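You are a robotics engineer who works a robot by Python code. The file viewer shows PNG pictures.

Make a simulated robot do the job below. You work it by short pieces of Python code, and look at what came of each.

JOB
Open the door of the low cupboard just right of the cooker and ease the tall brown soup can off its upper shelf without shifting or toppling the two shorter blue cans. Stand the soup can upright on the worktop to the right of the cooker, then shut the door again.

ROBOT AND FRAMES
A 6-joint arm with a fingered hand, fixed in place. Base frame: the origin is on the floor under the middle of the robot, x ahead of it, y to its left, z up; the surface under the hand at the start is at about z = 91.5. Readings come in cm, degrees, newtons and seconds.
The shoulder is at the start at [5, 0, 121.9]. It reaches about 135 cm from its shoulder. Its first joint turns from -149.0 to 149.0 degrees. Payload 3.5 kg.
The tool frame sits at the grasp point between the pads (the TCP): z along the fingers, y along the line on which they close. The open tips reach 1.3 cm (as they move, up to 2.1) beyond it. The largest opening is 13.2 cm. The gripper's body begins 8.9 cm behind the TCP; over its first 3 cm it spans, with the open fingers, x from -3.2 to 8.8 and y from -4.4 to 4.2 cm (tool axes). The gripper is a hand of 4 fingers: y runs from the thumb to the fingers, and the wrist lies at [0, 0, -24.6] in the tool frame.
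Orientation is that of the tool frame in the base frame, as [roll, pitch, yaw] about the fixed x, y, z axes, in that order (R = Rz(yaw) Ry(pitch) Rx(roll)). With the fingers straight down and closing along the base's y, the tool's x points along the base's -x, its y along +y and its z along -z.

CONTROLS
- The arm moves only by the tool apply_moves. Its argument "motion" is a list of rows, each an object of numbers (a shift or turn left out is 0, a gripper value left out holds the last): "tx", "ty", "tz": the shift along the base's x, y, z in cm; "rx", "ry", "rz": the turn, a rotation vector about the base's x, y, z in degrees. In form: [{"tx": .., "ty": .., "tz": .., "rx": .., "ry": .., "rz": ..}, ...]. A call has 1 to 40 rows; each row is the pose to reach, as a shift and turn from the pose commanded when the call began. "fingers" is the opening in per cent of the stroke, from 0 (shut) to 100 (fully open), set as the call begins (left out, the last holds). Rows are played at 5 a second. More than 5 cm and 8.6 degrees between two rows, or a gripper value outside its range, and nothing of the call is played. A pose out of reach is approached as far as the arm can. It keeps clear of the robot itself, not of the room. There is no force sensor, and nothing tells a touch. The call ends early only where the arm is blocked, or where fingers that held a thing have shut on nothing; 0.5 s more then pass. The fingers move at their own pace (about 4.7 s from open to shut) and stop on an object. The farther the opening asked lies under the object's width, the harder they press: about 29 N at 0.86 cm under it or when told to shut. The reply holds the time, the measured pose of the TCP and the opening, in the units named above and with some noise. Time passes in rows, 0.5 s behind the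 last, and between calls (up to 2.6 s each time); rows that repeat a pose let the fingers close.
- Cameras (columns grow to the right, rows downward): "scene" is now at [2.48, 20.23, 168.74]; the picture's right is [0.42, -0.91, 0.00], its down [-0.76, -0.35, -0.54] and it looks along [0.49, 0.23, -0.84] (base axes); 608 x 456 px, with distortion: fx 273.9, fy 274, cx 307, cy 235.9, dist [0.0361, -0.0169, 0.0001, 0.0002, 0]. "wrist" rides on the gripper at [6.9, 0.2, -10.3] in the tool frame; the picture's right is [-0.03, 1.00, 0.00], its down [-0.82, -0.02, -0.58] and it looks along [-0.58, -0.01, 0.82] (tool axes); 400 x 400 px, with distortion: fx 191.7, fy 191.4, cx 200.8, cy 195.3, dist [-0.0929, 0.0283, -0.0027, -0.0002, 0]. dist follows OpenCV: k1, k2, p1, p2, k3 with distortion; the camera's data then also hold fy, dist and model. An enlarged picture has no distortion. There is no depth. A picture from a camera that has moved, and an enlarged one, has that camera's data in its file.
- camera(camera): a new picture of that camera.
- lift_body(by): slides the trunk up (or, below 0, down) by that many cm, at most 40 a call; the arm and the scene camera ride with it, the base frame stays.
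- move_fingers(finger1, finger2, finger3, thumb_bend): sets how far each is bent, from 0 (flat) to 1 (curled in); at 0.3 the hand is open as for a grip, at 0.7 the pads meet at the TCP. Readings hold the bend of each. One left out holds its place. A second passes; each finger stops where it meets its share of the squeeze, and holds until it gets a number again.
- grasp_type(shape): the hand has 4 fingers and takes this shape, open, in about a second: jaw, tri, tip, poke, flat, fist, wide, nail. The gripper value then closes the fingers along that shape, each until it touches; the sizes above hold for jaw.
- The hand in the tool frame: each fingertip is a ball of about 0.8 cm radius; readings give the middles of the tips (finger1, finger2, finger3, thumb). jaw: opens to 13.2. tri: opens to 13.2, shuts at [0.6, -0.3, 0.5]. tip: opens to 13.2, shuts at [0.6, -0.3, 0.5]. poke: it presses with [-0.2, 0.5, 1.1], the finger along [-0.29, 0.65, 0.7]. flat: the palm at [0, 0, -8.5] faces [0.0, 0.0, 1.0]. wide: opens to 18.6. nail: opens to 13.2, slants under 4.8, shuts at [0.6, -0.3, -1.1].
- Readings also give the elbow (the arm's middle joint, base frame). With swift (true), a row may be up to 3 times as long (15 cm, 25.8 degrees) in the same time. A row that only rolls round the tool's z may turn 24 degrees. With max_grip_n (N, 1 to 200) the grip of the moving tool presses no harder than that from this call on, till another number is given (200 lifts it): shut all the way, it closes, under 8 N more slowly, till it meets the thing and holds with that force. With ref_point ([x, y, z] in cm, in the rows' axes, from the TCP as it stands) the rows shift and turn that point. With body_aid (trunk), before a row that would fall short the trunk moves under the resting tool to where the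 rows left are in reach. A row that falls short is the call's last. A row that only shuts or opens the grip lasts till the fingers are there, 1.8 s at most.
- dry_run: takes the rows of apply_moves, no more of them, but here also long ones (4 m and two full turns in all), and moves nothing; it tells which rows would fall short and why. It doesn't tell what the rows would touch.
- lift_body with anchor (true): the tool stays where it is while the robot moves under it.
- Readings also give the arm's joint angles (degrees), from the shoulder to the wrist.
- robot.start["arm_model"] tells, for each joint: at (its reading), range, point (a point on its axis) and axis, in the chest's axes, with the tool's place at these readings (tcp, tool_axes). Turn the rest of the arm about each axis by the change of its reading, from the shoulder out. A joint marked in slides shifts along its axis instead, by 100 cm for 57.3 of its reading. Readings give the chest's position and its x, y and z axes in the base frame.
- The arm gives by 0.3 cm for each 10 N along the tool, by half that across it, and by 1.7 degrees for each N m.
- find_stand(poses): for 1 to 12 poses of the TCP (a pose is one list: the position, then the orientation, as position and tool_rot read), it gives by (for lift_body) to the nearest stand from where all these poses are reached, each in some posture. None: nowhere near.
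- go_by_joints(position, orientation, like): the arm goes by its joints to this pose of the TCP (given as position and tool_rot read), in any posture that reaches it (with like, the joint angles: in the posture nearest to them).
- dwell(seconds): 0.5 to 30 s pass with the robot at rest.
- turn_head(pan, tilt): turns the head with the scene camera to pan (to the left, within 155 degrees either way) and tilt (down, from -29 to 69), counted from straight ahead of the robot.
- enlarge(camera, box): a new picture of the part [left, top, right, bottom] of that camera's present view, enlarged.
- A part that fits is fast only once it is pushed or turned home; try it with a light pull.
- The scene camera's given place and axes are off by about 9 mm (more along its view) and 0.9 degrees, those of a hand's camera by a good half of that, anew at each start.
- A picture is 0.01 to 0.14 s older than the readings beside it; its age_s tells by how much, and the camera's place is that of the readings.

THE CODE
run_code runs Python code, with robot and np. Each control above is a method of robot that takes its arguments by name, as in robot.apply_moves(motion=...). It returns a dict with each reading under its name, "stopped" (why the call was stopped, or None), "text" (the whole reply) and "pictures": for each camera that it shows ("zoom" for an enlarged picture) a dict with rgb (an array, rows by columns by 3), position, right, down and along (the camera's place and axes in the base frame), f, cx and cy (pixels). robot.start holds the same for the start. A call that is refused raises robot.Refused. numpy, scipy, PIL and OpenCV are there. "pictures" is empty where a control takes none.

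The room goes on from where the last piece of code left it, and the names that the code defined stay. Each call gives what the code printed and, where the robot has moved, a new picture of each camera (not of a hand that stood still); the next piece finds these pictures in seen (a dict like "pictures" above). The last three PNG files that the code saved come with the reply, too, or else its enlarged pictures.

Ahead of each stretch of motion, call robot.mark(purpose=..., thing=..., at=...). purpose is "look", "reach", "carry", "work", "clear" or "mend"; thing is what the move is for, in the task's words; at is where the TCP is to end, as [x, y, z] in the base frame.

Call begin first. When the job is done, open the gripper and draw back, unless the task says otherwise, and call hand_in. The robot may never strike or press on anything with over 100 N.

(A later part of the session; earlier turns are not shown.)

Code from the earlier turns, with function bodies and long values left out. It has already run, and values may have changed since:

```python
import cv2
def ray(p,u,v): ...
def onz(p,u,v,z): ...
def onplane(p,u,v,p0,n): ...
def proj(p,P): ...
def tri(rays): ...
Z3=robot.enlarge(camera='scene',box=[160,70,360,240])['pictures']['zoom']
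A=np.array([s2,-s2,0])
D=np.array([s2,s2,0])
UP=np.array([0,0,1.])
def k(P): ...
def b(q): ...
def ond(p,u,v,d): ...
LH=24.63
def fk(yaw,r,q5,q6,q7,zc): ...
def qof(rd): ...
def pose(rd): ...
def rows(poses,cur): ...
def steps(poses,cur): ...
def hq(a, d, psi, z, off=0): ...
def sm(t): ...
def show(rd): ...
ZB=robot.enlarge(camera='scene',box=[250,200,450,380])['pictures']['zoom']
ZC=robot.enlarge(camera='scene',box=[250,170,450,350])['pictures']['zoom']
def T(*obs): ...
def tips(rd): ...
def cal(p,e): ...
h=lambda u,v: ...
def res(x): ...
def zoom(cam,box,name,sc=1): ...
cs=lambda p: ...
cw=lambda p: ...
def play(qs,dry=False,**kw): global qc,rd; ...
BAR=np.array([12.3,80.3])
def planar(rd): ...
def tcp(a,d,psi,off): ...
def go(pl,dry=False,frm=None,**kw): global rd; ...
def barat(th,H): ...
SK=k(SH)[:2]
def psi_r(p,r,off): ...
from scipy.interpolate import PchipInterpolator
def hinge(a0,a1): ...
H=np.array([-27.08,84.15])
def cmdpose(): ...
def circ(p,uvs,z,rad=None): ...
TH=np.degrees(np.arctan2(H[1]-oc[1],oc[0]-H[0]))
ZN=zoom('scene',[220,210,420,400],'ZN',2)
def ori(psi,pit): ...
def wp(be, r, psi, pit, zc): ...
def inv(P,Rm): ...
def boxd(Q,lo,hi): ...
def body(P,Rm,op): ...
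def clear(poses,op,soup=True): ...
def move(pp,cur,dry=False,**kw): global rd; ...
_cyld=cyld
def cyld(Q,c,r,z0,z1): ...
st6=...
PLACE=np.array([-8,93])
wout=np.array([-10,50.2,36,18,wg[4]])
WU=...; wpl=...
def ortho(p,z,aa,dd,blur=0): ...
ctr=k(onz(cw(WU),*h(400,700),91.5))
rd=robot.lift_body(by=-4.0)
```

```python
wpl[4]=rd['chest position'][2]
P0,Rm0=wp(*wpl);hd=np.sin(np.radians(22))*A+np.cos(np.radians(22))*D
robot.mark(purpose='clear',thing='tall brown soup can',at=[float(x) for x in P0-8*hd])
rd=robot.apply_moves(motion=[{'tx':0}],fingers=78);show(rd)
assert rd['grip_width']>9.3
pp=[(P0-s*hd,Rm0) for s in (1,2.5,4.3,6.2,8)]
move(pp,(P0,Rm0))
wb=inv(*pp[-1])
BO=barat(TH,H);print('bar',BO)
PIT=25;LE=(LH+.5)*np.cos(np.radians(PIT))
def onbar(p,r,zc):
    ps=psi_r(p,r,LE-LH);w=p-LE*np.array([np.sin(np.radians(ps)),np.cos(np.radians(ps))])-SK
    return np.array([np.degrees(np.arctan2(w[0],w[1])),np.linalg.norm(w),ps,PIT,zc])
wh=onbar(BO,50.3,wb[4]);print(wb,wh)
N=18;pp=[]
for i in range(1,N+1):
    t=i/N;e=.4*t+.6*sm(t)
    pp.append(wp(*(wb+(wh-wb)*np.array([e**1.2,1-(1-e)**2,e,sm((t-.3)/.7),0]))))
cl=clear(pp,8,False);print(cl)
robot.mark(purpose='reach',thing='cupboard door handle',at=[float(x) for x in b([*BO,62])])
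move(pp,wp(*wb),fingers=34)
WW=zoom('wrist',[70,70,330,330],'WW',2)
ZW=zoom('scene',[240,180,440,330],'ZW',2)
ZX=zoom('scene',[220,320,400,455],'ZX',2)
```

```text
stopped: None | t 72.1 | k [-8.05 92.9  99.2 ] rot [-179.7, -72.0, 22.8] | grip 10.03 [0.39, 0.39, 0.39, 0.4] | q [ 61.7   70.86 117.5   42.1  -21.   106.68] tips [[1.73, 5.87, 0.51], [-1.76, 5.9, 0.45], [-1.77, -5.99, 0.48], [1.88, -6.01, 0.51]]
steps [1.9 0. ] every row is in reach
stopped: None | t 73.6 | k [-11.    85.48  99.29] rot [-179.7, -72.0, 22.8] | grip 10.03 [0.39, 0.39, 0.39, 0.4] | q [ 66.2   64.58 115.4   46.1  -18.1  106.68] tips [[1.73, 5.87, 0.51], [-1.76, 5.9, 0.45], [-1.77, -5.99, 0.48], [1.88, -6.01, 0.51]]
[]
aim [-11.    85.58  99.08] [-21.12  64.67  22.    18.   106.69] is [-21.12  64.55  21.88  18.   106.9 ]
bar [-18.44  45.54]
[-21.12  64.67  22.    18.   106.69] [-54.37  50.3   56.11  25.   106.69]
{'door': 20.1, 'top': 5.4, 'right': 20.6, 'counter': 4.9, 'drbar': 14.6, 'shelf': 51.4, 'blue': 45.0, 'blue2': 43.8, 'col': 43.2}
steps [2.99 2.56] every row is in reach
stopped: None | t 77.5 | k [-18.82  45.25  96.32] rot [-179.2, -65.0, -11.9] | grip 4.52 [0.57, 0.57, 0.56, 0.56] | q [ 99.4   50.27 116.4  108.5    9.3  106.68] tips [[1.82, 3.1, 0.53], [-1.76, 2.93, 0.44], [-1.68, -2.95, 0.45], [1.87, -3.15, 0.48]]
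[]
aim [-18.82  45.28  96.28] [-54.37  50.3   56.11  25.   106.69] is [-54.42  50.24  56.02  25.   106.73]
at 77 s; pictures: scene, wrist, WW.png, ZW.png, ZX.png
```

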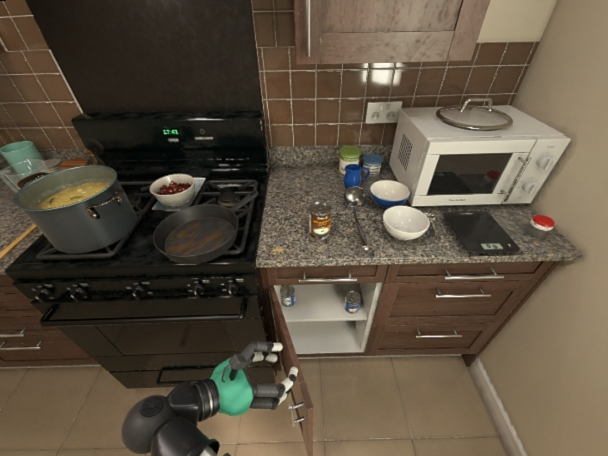

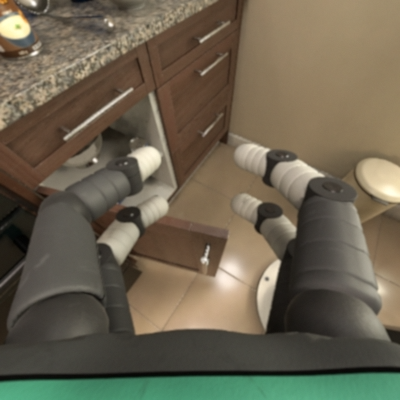

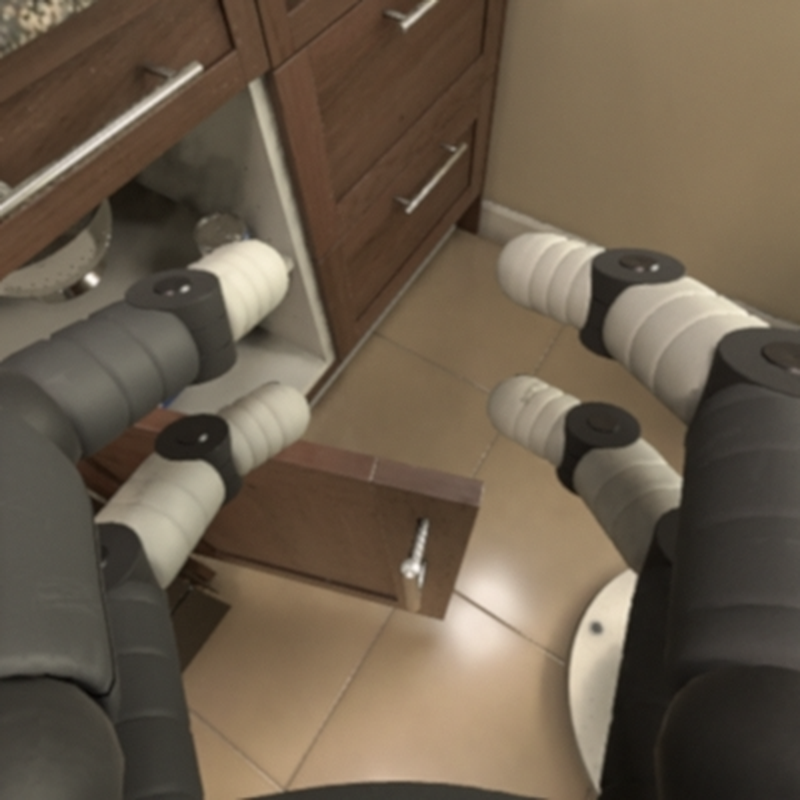

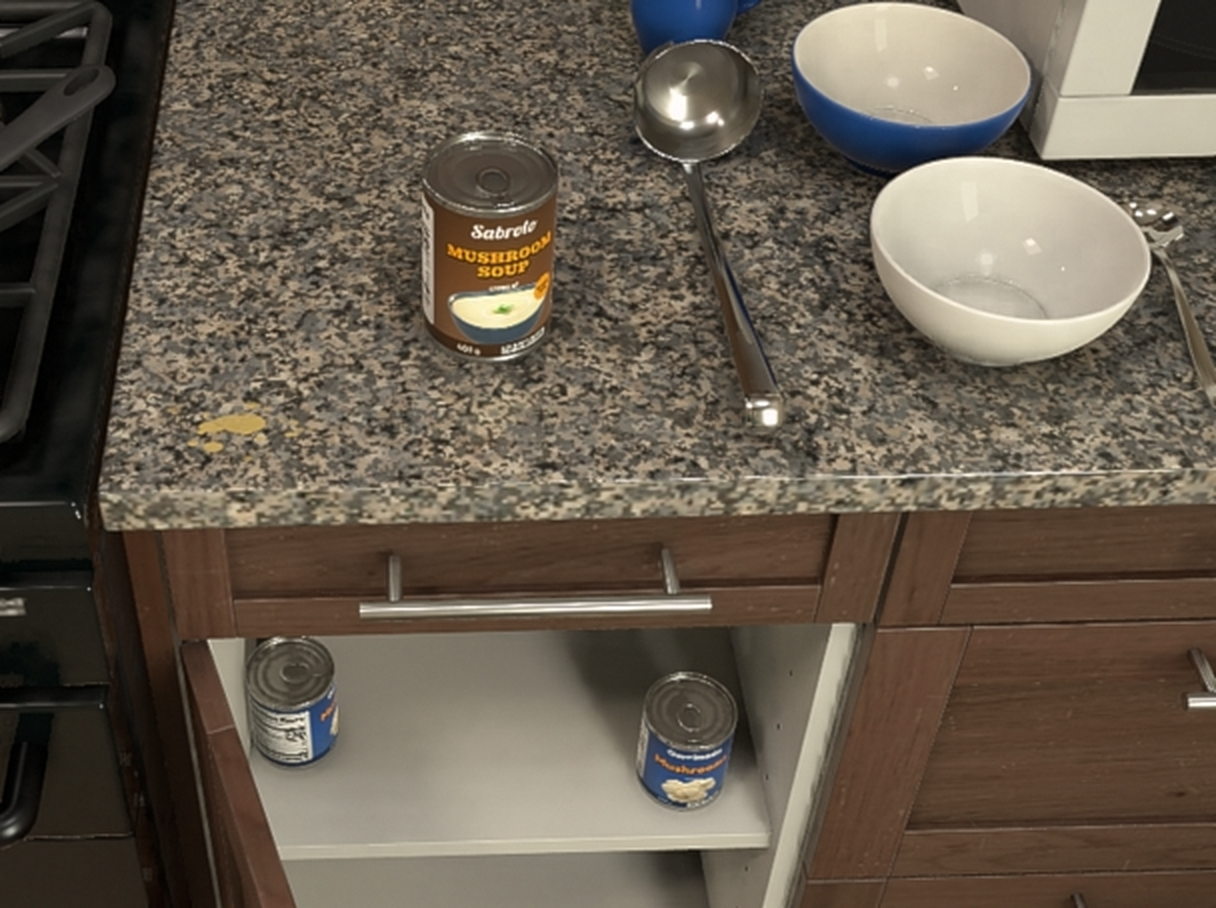

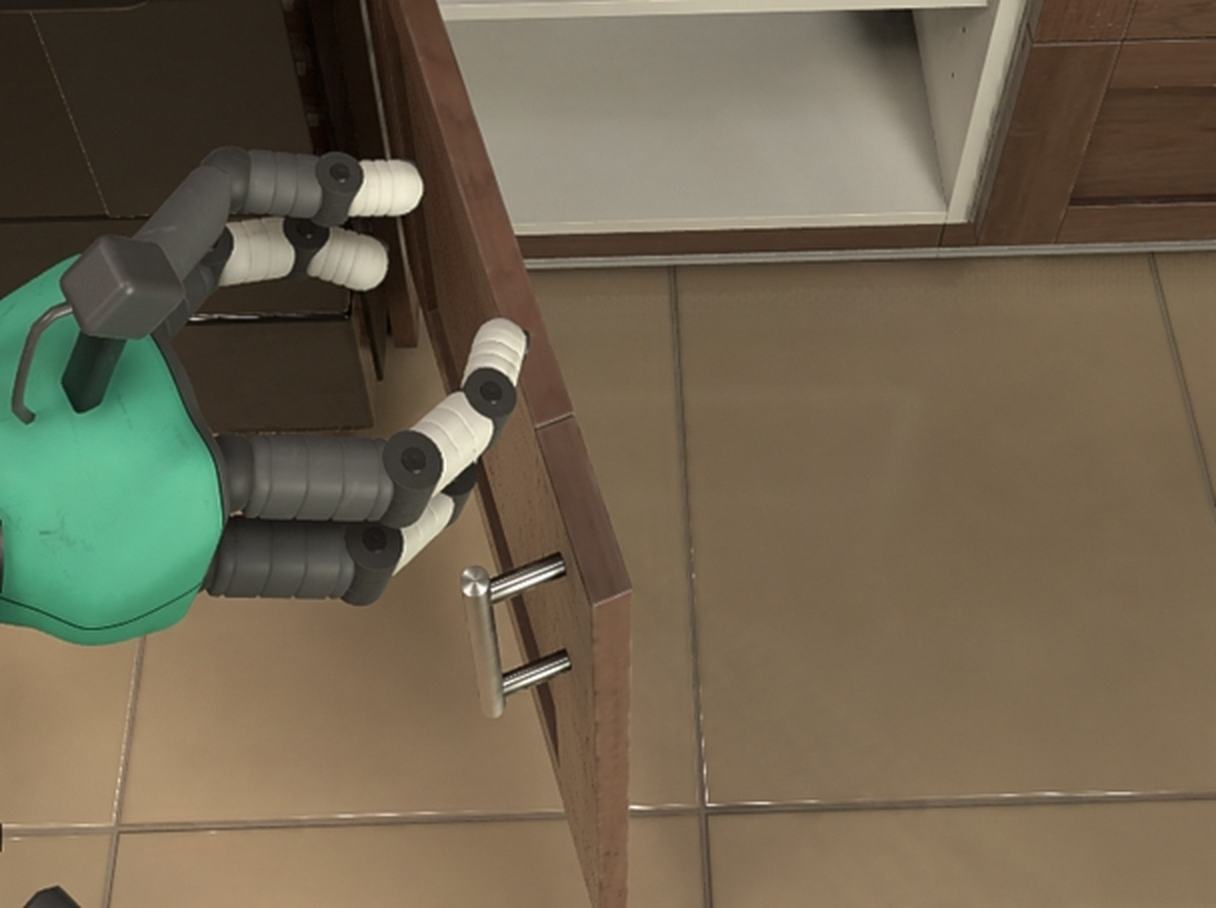

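```python
b1=k(onz(cs(ZX),*h(475,581),70.1));b2=k(onz(cw(WW),*h(410,571),70.1));print(b1,b2,k(onz(cs(ZX),*h(594,604),73.7)),np.array([k(t) for t in tips(rd)]))
print('blue cans now',circ(cs(ZW),[(642,707),(660,679),(690,672),(725,685),(737,715),(720,743),(690,750),(655,737)],53.5),k(onz(cs(ZW),*h(291,670),53.5)),'before',k(onz(cs(ZN),*h(434,208),53.5)))
cl=clear([wp(*wh[:4],z) for z in np.arange(106,72,-1.)],4.5,False);print(cl)
if np.linalg.norm(b1[:2]-BO)<.5 and cl['door']>1:
    rd=robot.lift_body(by=-34.6);show(rd)
    WY=zoom('wrist',[0,0,400,400],'WY',2)
    ZY=zoom('scene',[210,290,370,410],'ZY',2)
```

```text
[-18.39  45.5   70.1 ] [-18.63  45.43  70.1 ] [-13.54  43.47  73.7 ] [[-16.05  43.36  97.73]
 [-17.48  42.63  94.52]
 [-20.71  47.54  94.62]
 [-19.55  48.54  97.83]]
blue cans now [ 7.86 92.9   3.52] [-21.74  97.5   53.5 ] before [-21.8   97.27  53.5 ]
{'door': 1.5, 'top': 34.4, 'right': 48.1, 'counter': 30.1, 'drbar': 30.5, 'shelf': 42.3, 'blue': 49.0, 'blue2': 45.9, 'col': 56.7}
stopped: None | t 81.7 | k [-18.84  45.23  61.68] rot [-179.2, -65.2, -11.9] | grip 4.52 [0.57, 0.57, 0.56, 0.56] | q [ 99.3   50.27 116.3  108.5    9.2   72.05] tips [[1.82, 3.1, 0.53], [-1.76, 2.93, 0.44], [-1.68, -2.95, 0.45], [1.87, -3.15, 0.48]]
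at 82 s; pictures: scene, wrist, WY.png, ZY.png
```

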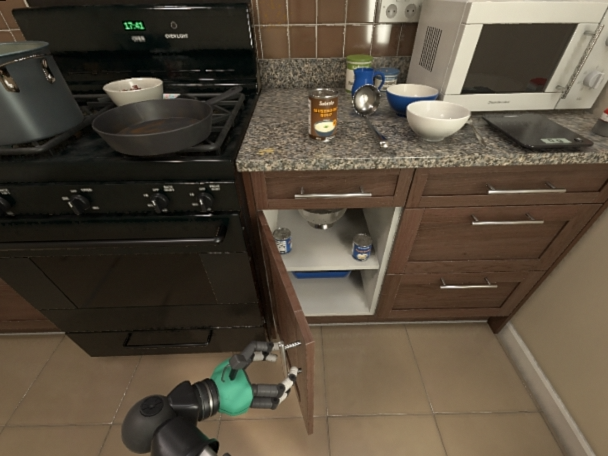

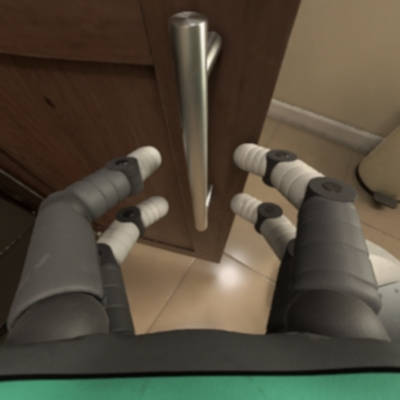

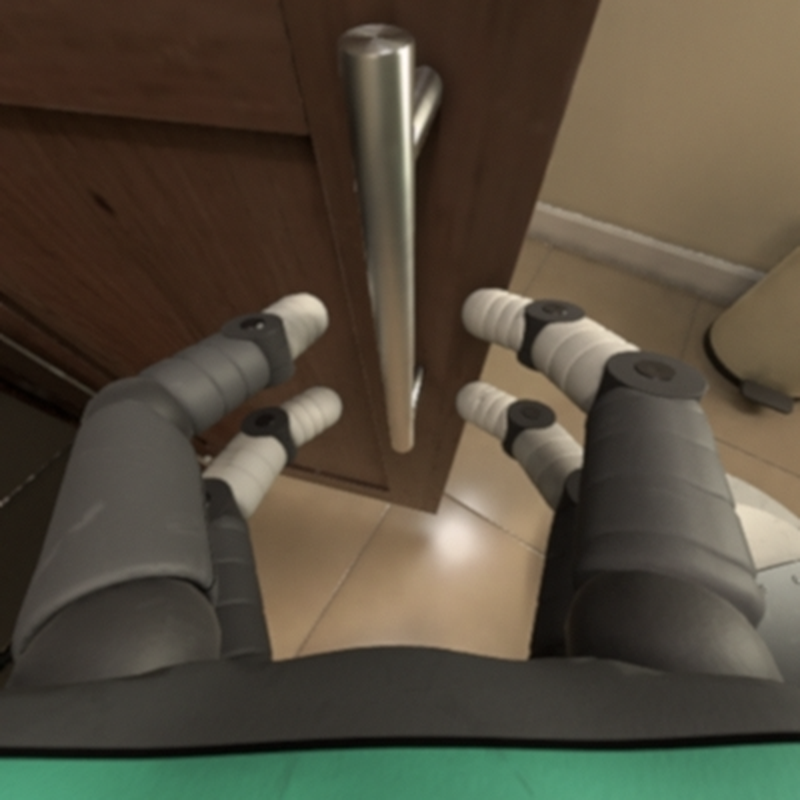

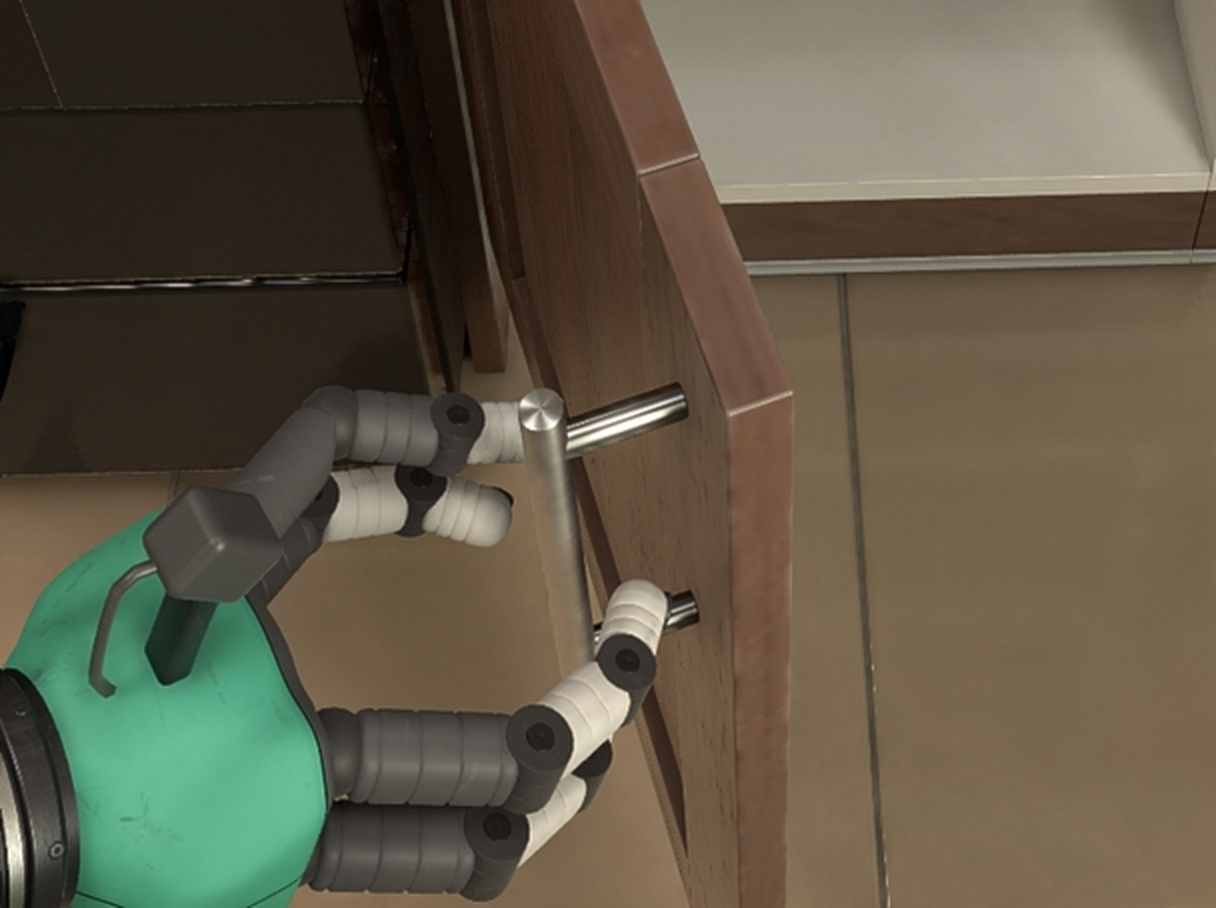

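```python
print('bar',T((cs(ZY),h(542,408)),(cw(WY),h(377,40))),k(onz(cw(WY),*h(402,444),53.25)),k(tips(rd).mean(0)))
wh[4]=rd['chest position'][2]
rd=robot.apply_moves(motion=[{'tx':0}],fingers=0,max_grip_n=14);show(rd)
def onbar2(p,ps,zc):
    w=p-LE*np.array([np.sin(np.radians(ps)),np.cos(np.radians(ps))])-SK
    return np.array([np.degrees(np.arctan2(w[0],w[1])),np.linalg.norm(w),ps,PIT,zc])
kn=[15,20,25,30,35,40,45,50,55,60,65,TH]
fps=PchipInterpolator([0,3,6,10]+kn,[18,22.5,28.5,37]+[onbar(barat(t,H),50.3,0)[2] for t in kn])
N=34
tl=[TH+(2.5-TH)*(.35*t+.65*sm(t)) for t in np.arange(1,N+1)/N]
ws=[onbar2(barat(t,H),float(fps(t)),wh[4]) for t in tl];print(np.array(ws)[::3,:3].T,min(w[1] for w in ws))
robot.mark(purpose='work',thing='cupboard door',at=[float(x) for x in wp(*onbar2(BAR,18,wh[4]))[0]])
move([wp(*w) for w in ws],wp(*wh))
WZ=zoom('wrist',[0,0,400,400],'WZ',2)
ZZ=zoom('scene',[310,185,450,290],'ZZ',2)
```

```text
bar (array([-18.4 ,  45.43,  70.28]), array([0.06, 0.06])) [-18.35  45.65  53.25] [-18.47  45.5   61.54]
stopped: None | t 84.4 | k [-18.82  45.21  61.65] rot [-179.2, -65.0, -12.0] | grip 0.43 [0.69, 0.7, 0.7, 0.68] | q [ 99.3   50.27 116.5  108.5    9.3   72.09] tips [[1.8, 0.88, 0.45], [-1.79, 0.74, 0.42], [-1.87, -0.82, 0.46], [1.93, -1.01, 0.5]]
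[[-53.72 -50.66 -46.14 -40.58 -34.59 -28.6  -22.82 -17.16 -11.23  -7.16  -2.61   0.16]
 [ 50.31  50.31  50.31  50.31  50.27  50.3   50.3   50.3   50.11  52.01  52.81  53.88]
 [ 57.14  61.35  66.14  69.84  70.85  68.74  63.27  55.02  43.75  37.56  27.73  21.66]] 50.10520752908036
steps [1.86 4.29] every row is in reach
stopped: None | t 91.6 | k [11.89 78.35 61.54] rot [179.9, -64.5, 23.2] | grip 0.4 [0.71, 0.71, 0.7, 0.68] | q [ 44.9   54.11 142.3   33.1  -47.4   72.08] tips [[1.86, 0.69, 0.46], [-1.85, 0.8, 0.32], [-1.82, -0.85, 0.37], [1.84, -0.74, 0.37]]
[]
aim [11.93 78.16 61.64] [ 0.16 53.88 21.66 25.   72.05] is [ 0.06 54.19 21.91 25.5  72.14]
at 92 s; pictures: scene, wrist, WZ.png, ZZ.png
```

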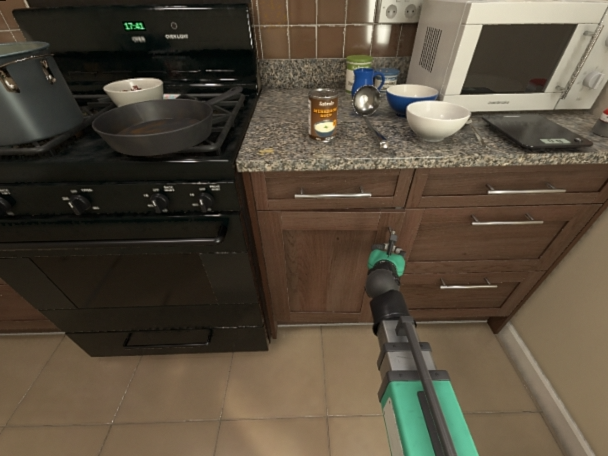

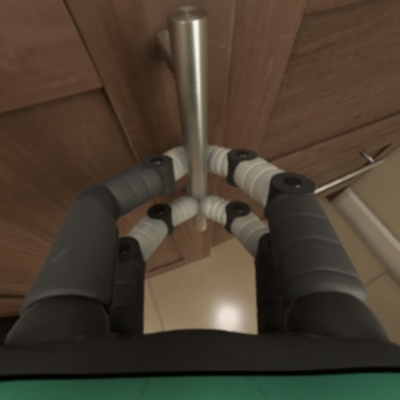

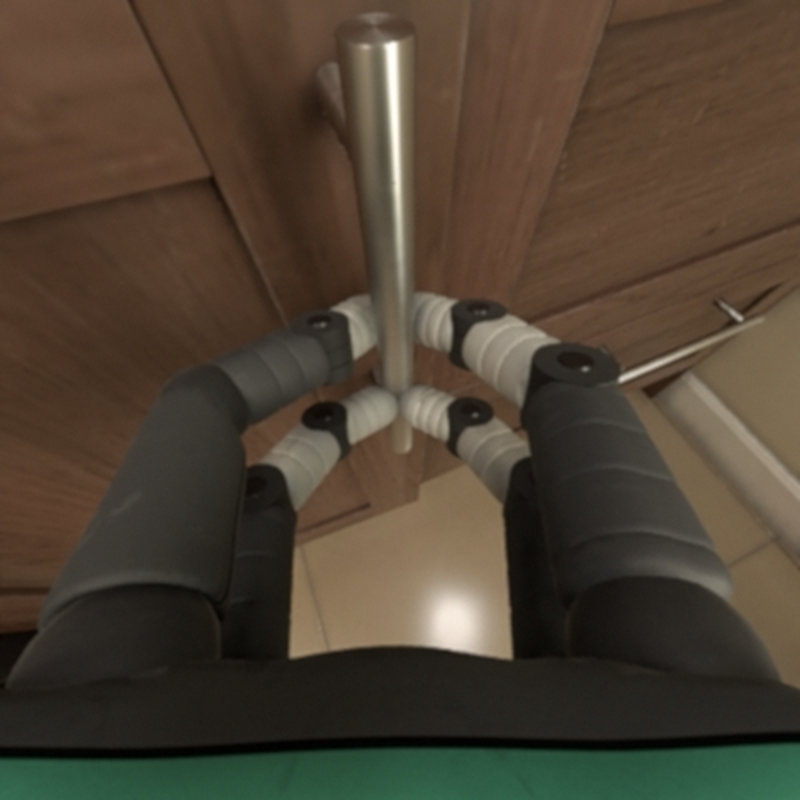

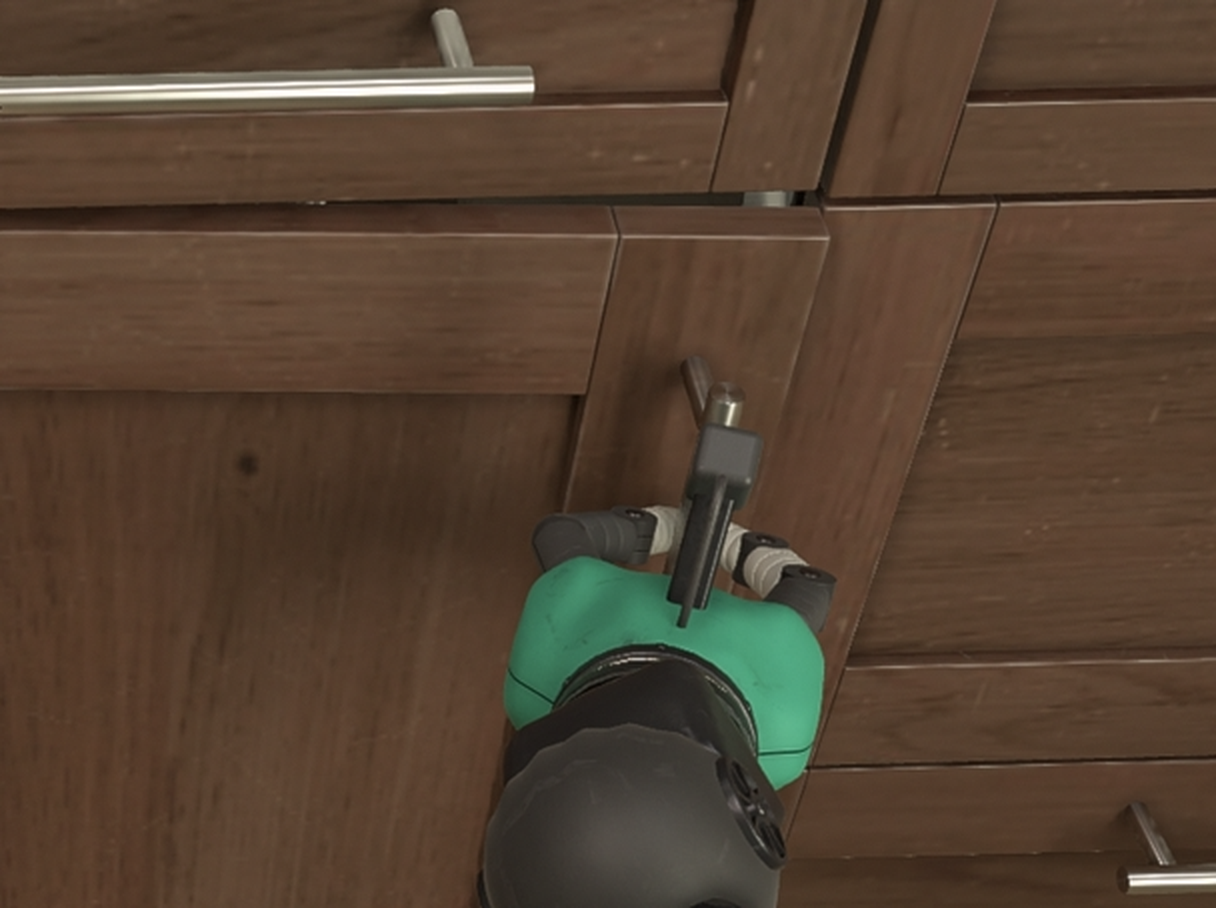

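```python
c1=k(onz(cs(ZZ),*h(829,238),73.7));c2=k(onz(cs(ZZ),*h(824,208),73.7));gap=c2[1]-c1[1];print(c1,c2,gap)
wl=ws[-1];bl=barat(2.5,H);be=np.array([BAR[0],bl[1]+gap+.2])
w2=[onbar2(bl+(be-bl)*e,wl[2]+(17-wl[2])*e,wl[4]) for e in (.25,.5,.72,.89,1)]
move([wp(*w) for w in w2],wp(*wl))
Z10=zoom('scene',[310,185,450,290],'Z10',2)
```

```text
[15.66 81.98 73.7 ] [15.99 83.67 73.7 ] 1.6874786290318582
steps [0.47 1.16] every row is in reach
stopped: None | t 93.1 | k [12.23 80.05 61.42] rot [179.9, -64.3, 27.8] | grip 0.42 [0.71, 0.71, 0.7, 0.68] | q [ 42.9   55.51 151.2   29.6  -57.8   72.08] tips [[1.87, 0.69, 0.39], [-1.85, 0.8, 0.32], [-1.82, -0.85, 0.37], [1.84, -0.74, 0.37]]
[]
aim [12.17 80.04 61.64] [ 2.19 55.2  17.   25.   72.05] is [ 2.16 55.37 17.31 25.7  72.1 ]
at 93 s; pictures: scene, wrist, Z10.png
```

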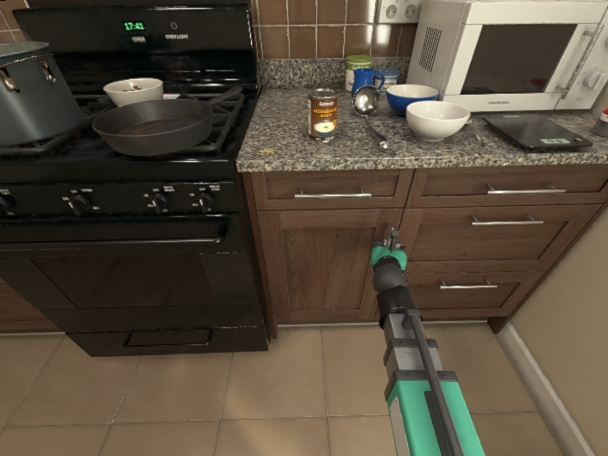

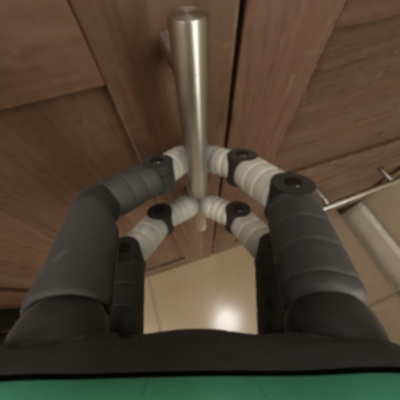

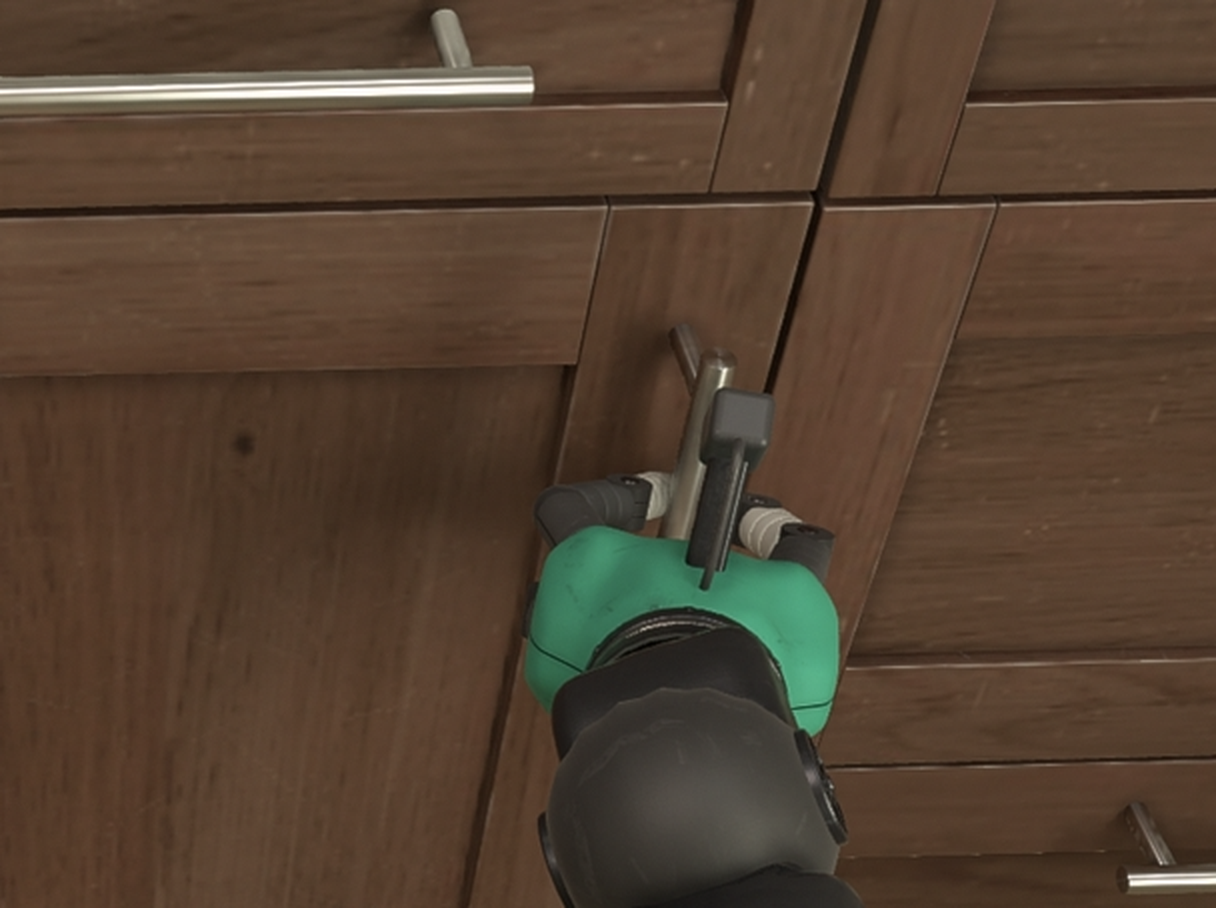

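```python
wl=w2[-1];we=np.array([-21,50.4,48,PIT,wl[4]])
N=12;pp=[]
for i in range(1,N+1):
    t=i/N;e=.5*t+.5*sm(t)
    pp.append(wp(*(wl+(we-wl)*np.array([e,1-(1-e)**4,e**1.15,0,0]))))
TH=0
bc=[]
for i,(P,Rm) in enumerate(pp):
    Q,r=body(P,Rm,4.6+.5*i);bc.append(round(float((_cyld(Q,BAR,.63,53,70.2)-r).min()),1))
print(bc,[clear([p],min(13.2,5.2+.6*i),False)['door'] for i,p in enumerate(pp)])
if min(bc)>.8:
    robot.mark(purpose='clear',thing='cupboard door handle',at=[float(x) for x in pp[-1][0]])
    rd=robot.apply_moves(motion=[{'tx':0}],fingers=35,max_grip_n=200);show(rd)
    assert rd['grip_width']>3.8
    move(pp,wp(*wl),fingers=100)
    Z11=zoom('scene',[220,50,480,330],'Z11',2)
    Z12=zoom('scene',[310,185,450,290],'Z12',2)
```

```text
[1.2, 1.6, 2.7, 4.1, 5.7, 7.4, 9.2, 10.8, 12.0, 13.2, 14.2, 14.9] [2.1, 3.1, 4.2, 5.2, 6.2, 7.1, 8.0, 8.9, 9.8, 10.7, 11.5, 12.0]
stopped: None | t 94.4 | k [12.17 80.09 61.67] rot [-179.7, -65.0, 27.4] | grip 4.65 [0.56, 0.56, 0.56, 0.56] | q [ 43.    55.16 150.6   29.   -57.1   72.08] tips [[1.75, 3.11, 0.46], [-1.83, 3.12, 0.43], [-1.73, -3.1, 0.45], [1.81, -3.14, 0.52]]
steps [1.6  3.38] every row is in reach
stopped: None | t 97.4 | k [ 2.05 65.58 61.7 ] rot [-179.7, -65.1, -3.1] | grip 13.11 [0.3, 0.3, 0.3, 0.3] | q [ 66.    50.27 116.4   70.9   -9.1   72.08] tips [[1.76, 7.43, 0.51], [-1.78, 7.49, 0.44], [-1.81, -7.44, 0.6], [1.77, -7.44, 0.51]]
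[]
aim [ 2.06 65.52 61.64] [-21.    50.4   48.    25.    72.05] is [-20.97  50.36  47.77  24.9   72.07]
at 97 s; pictures: scene, wrist, Z11.png, Z12.png
```

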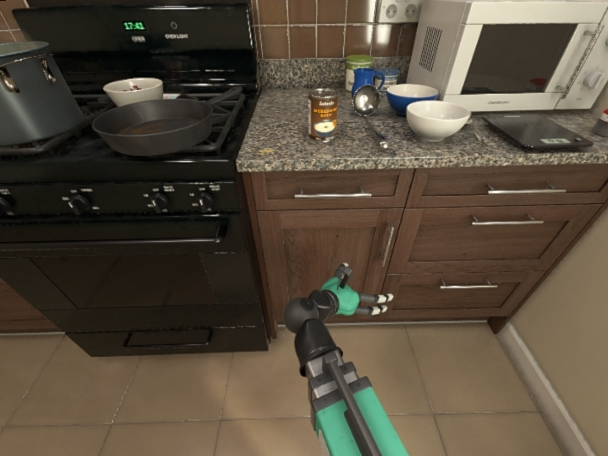

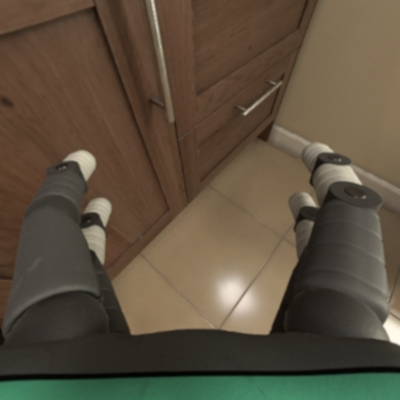

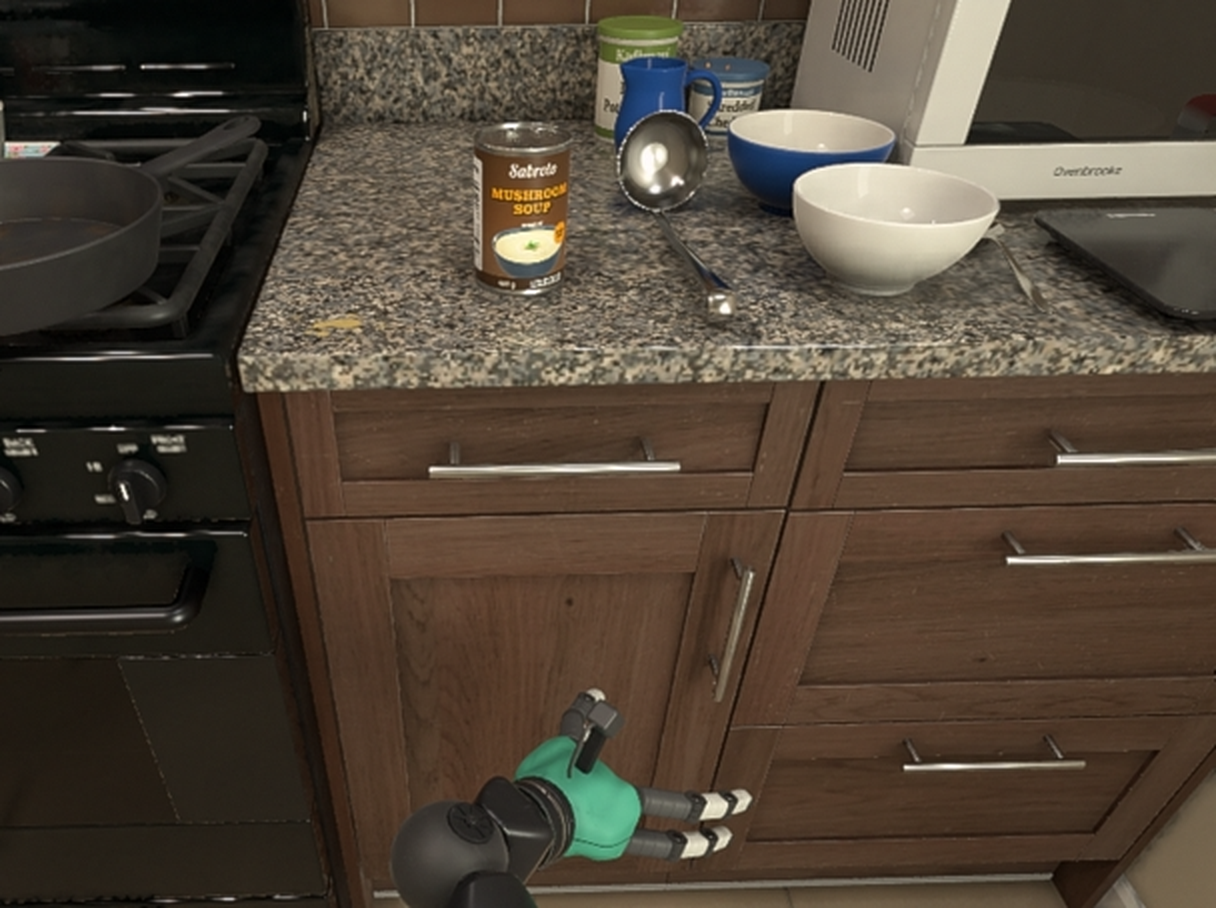

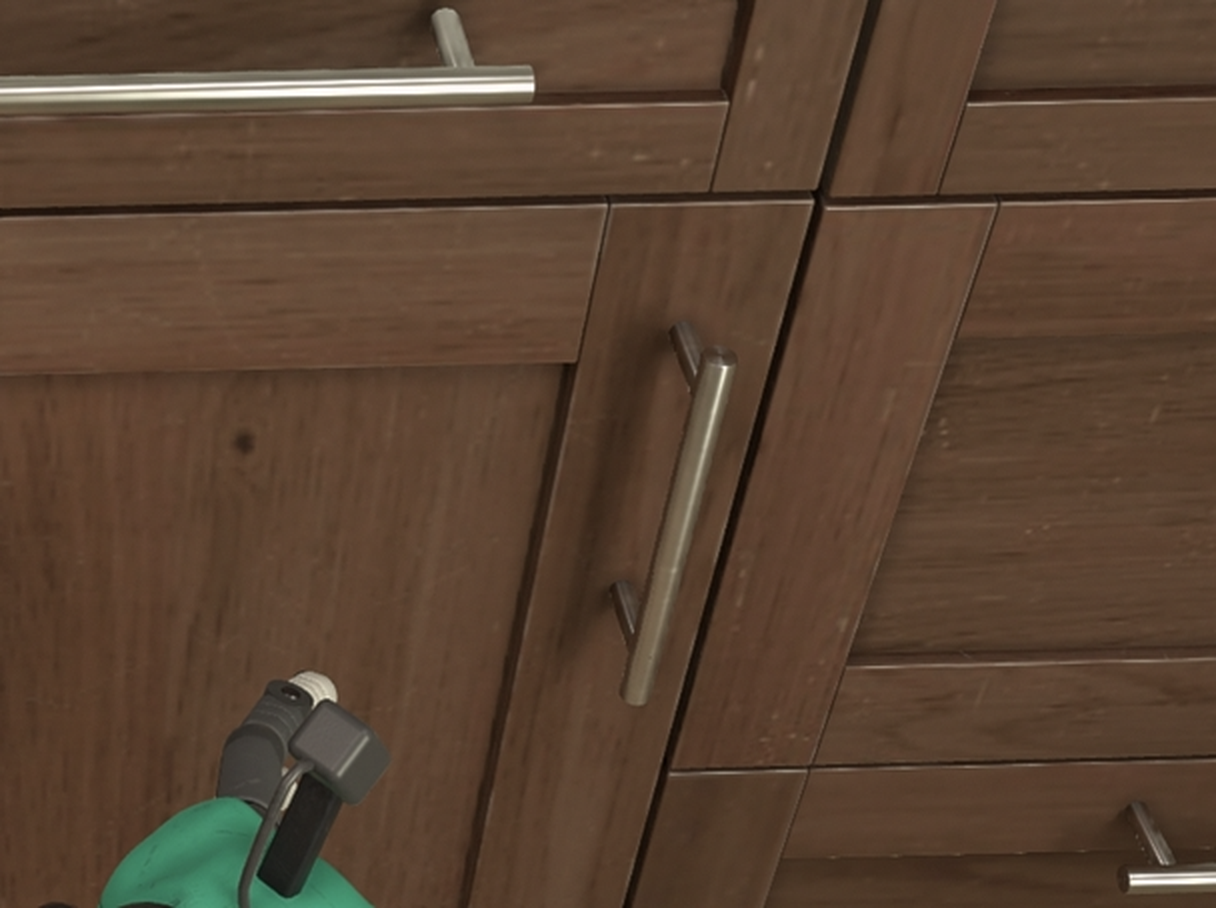

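Request:
hand_in()

```text
Handed in.
```

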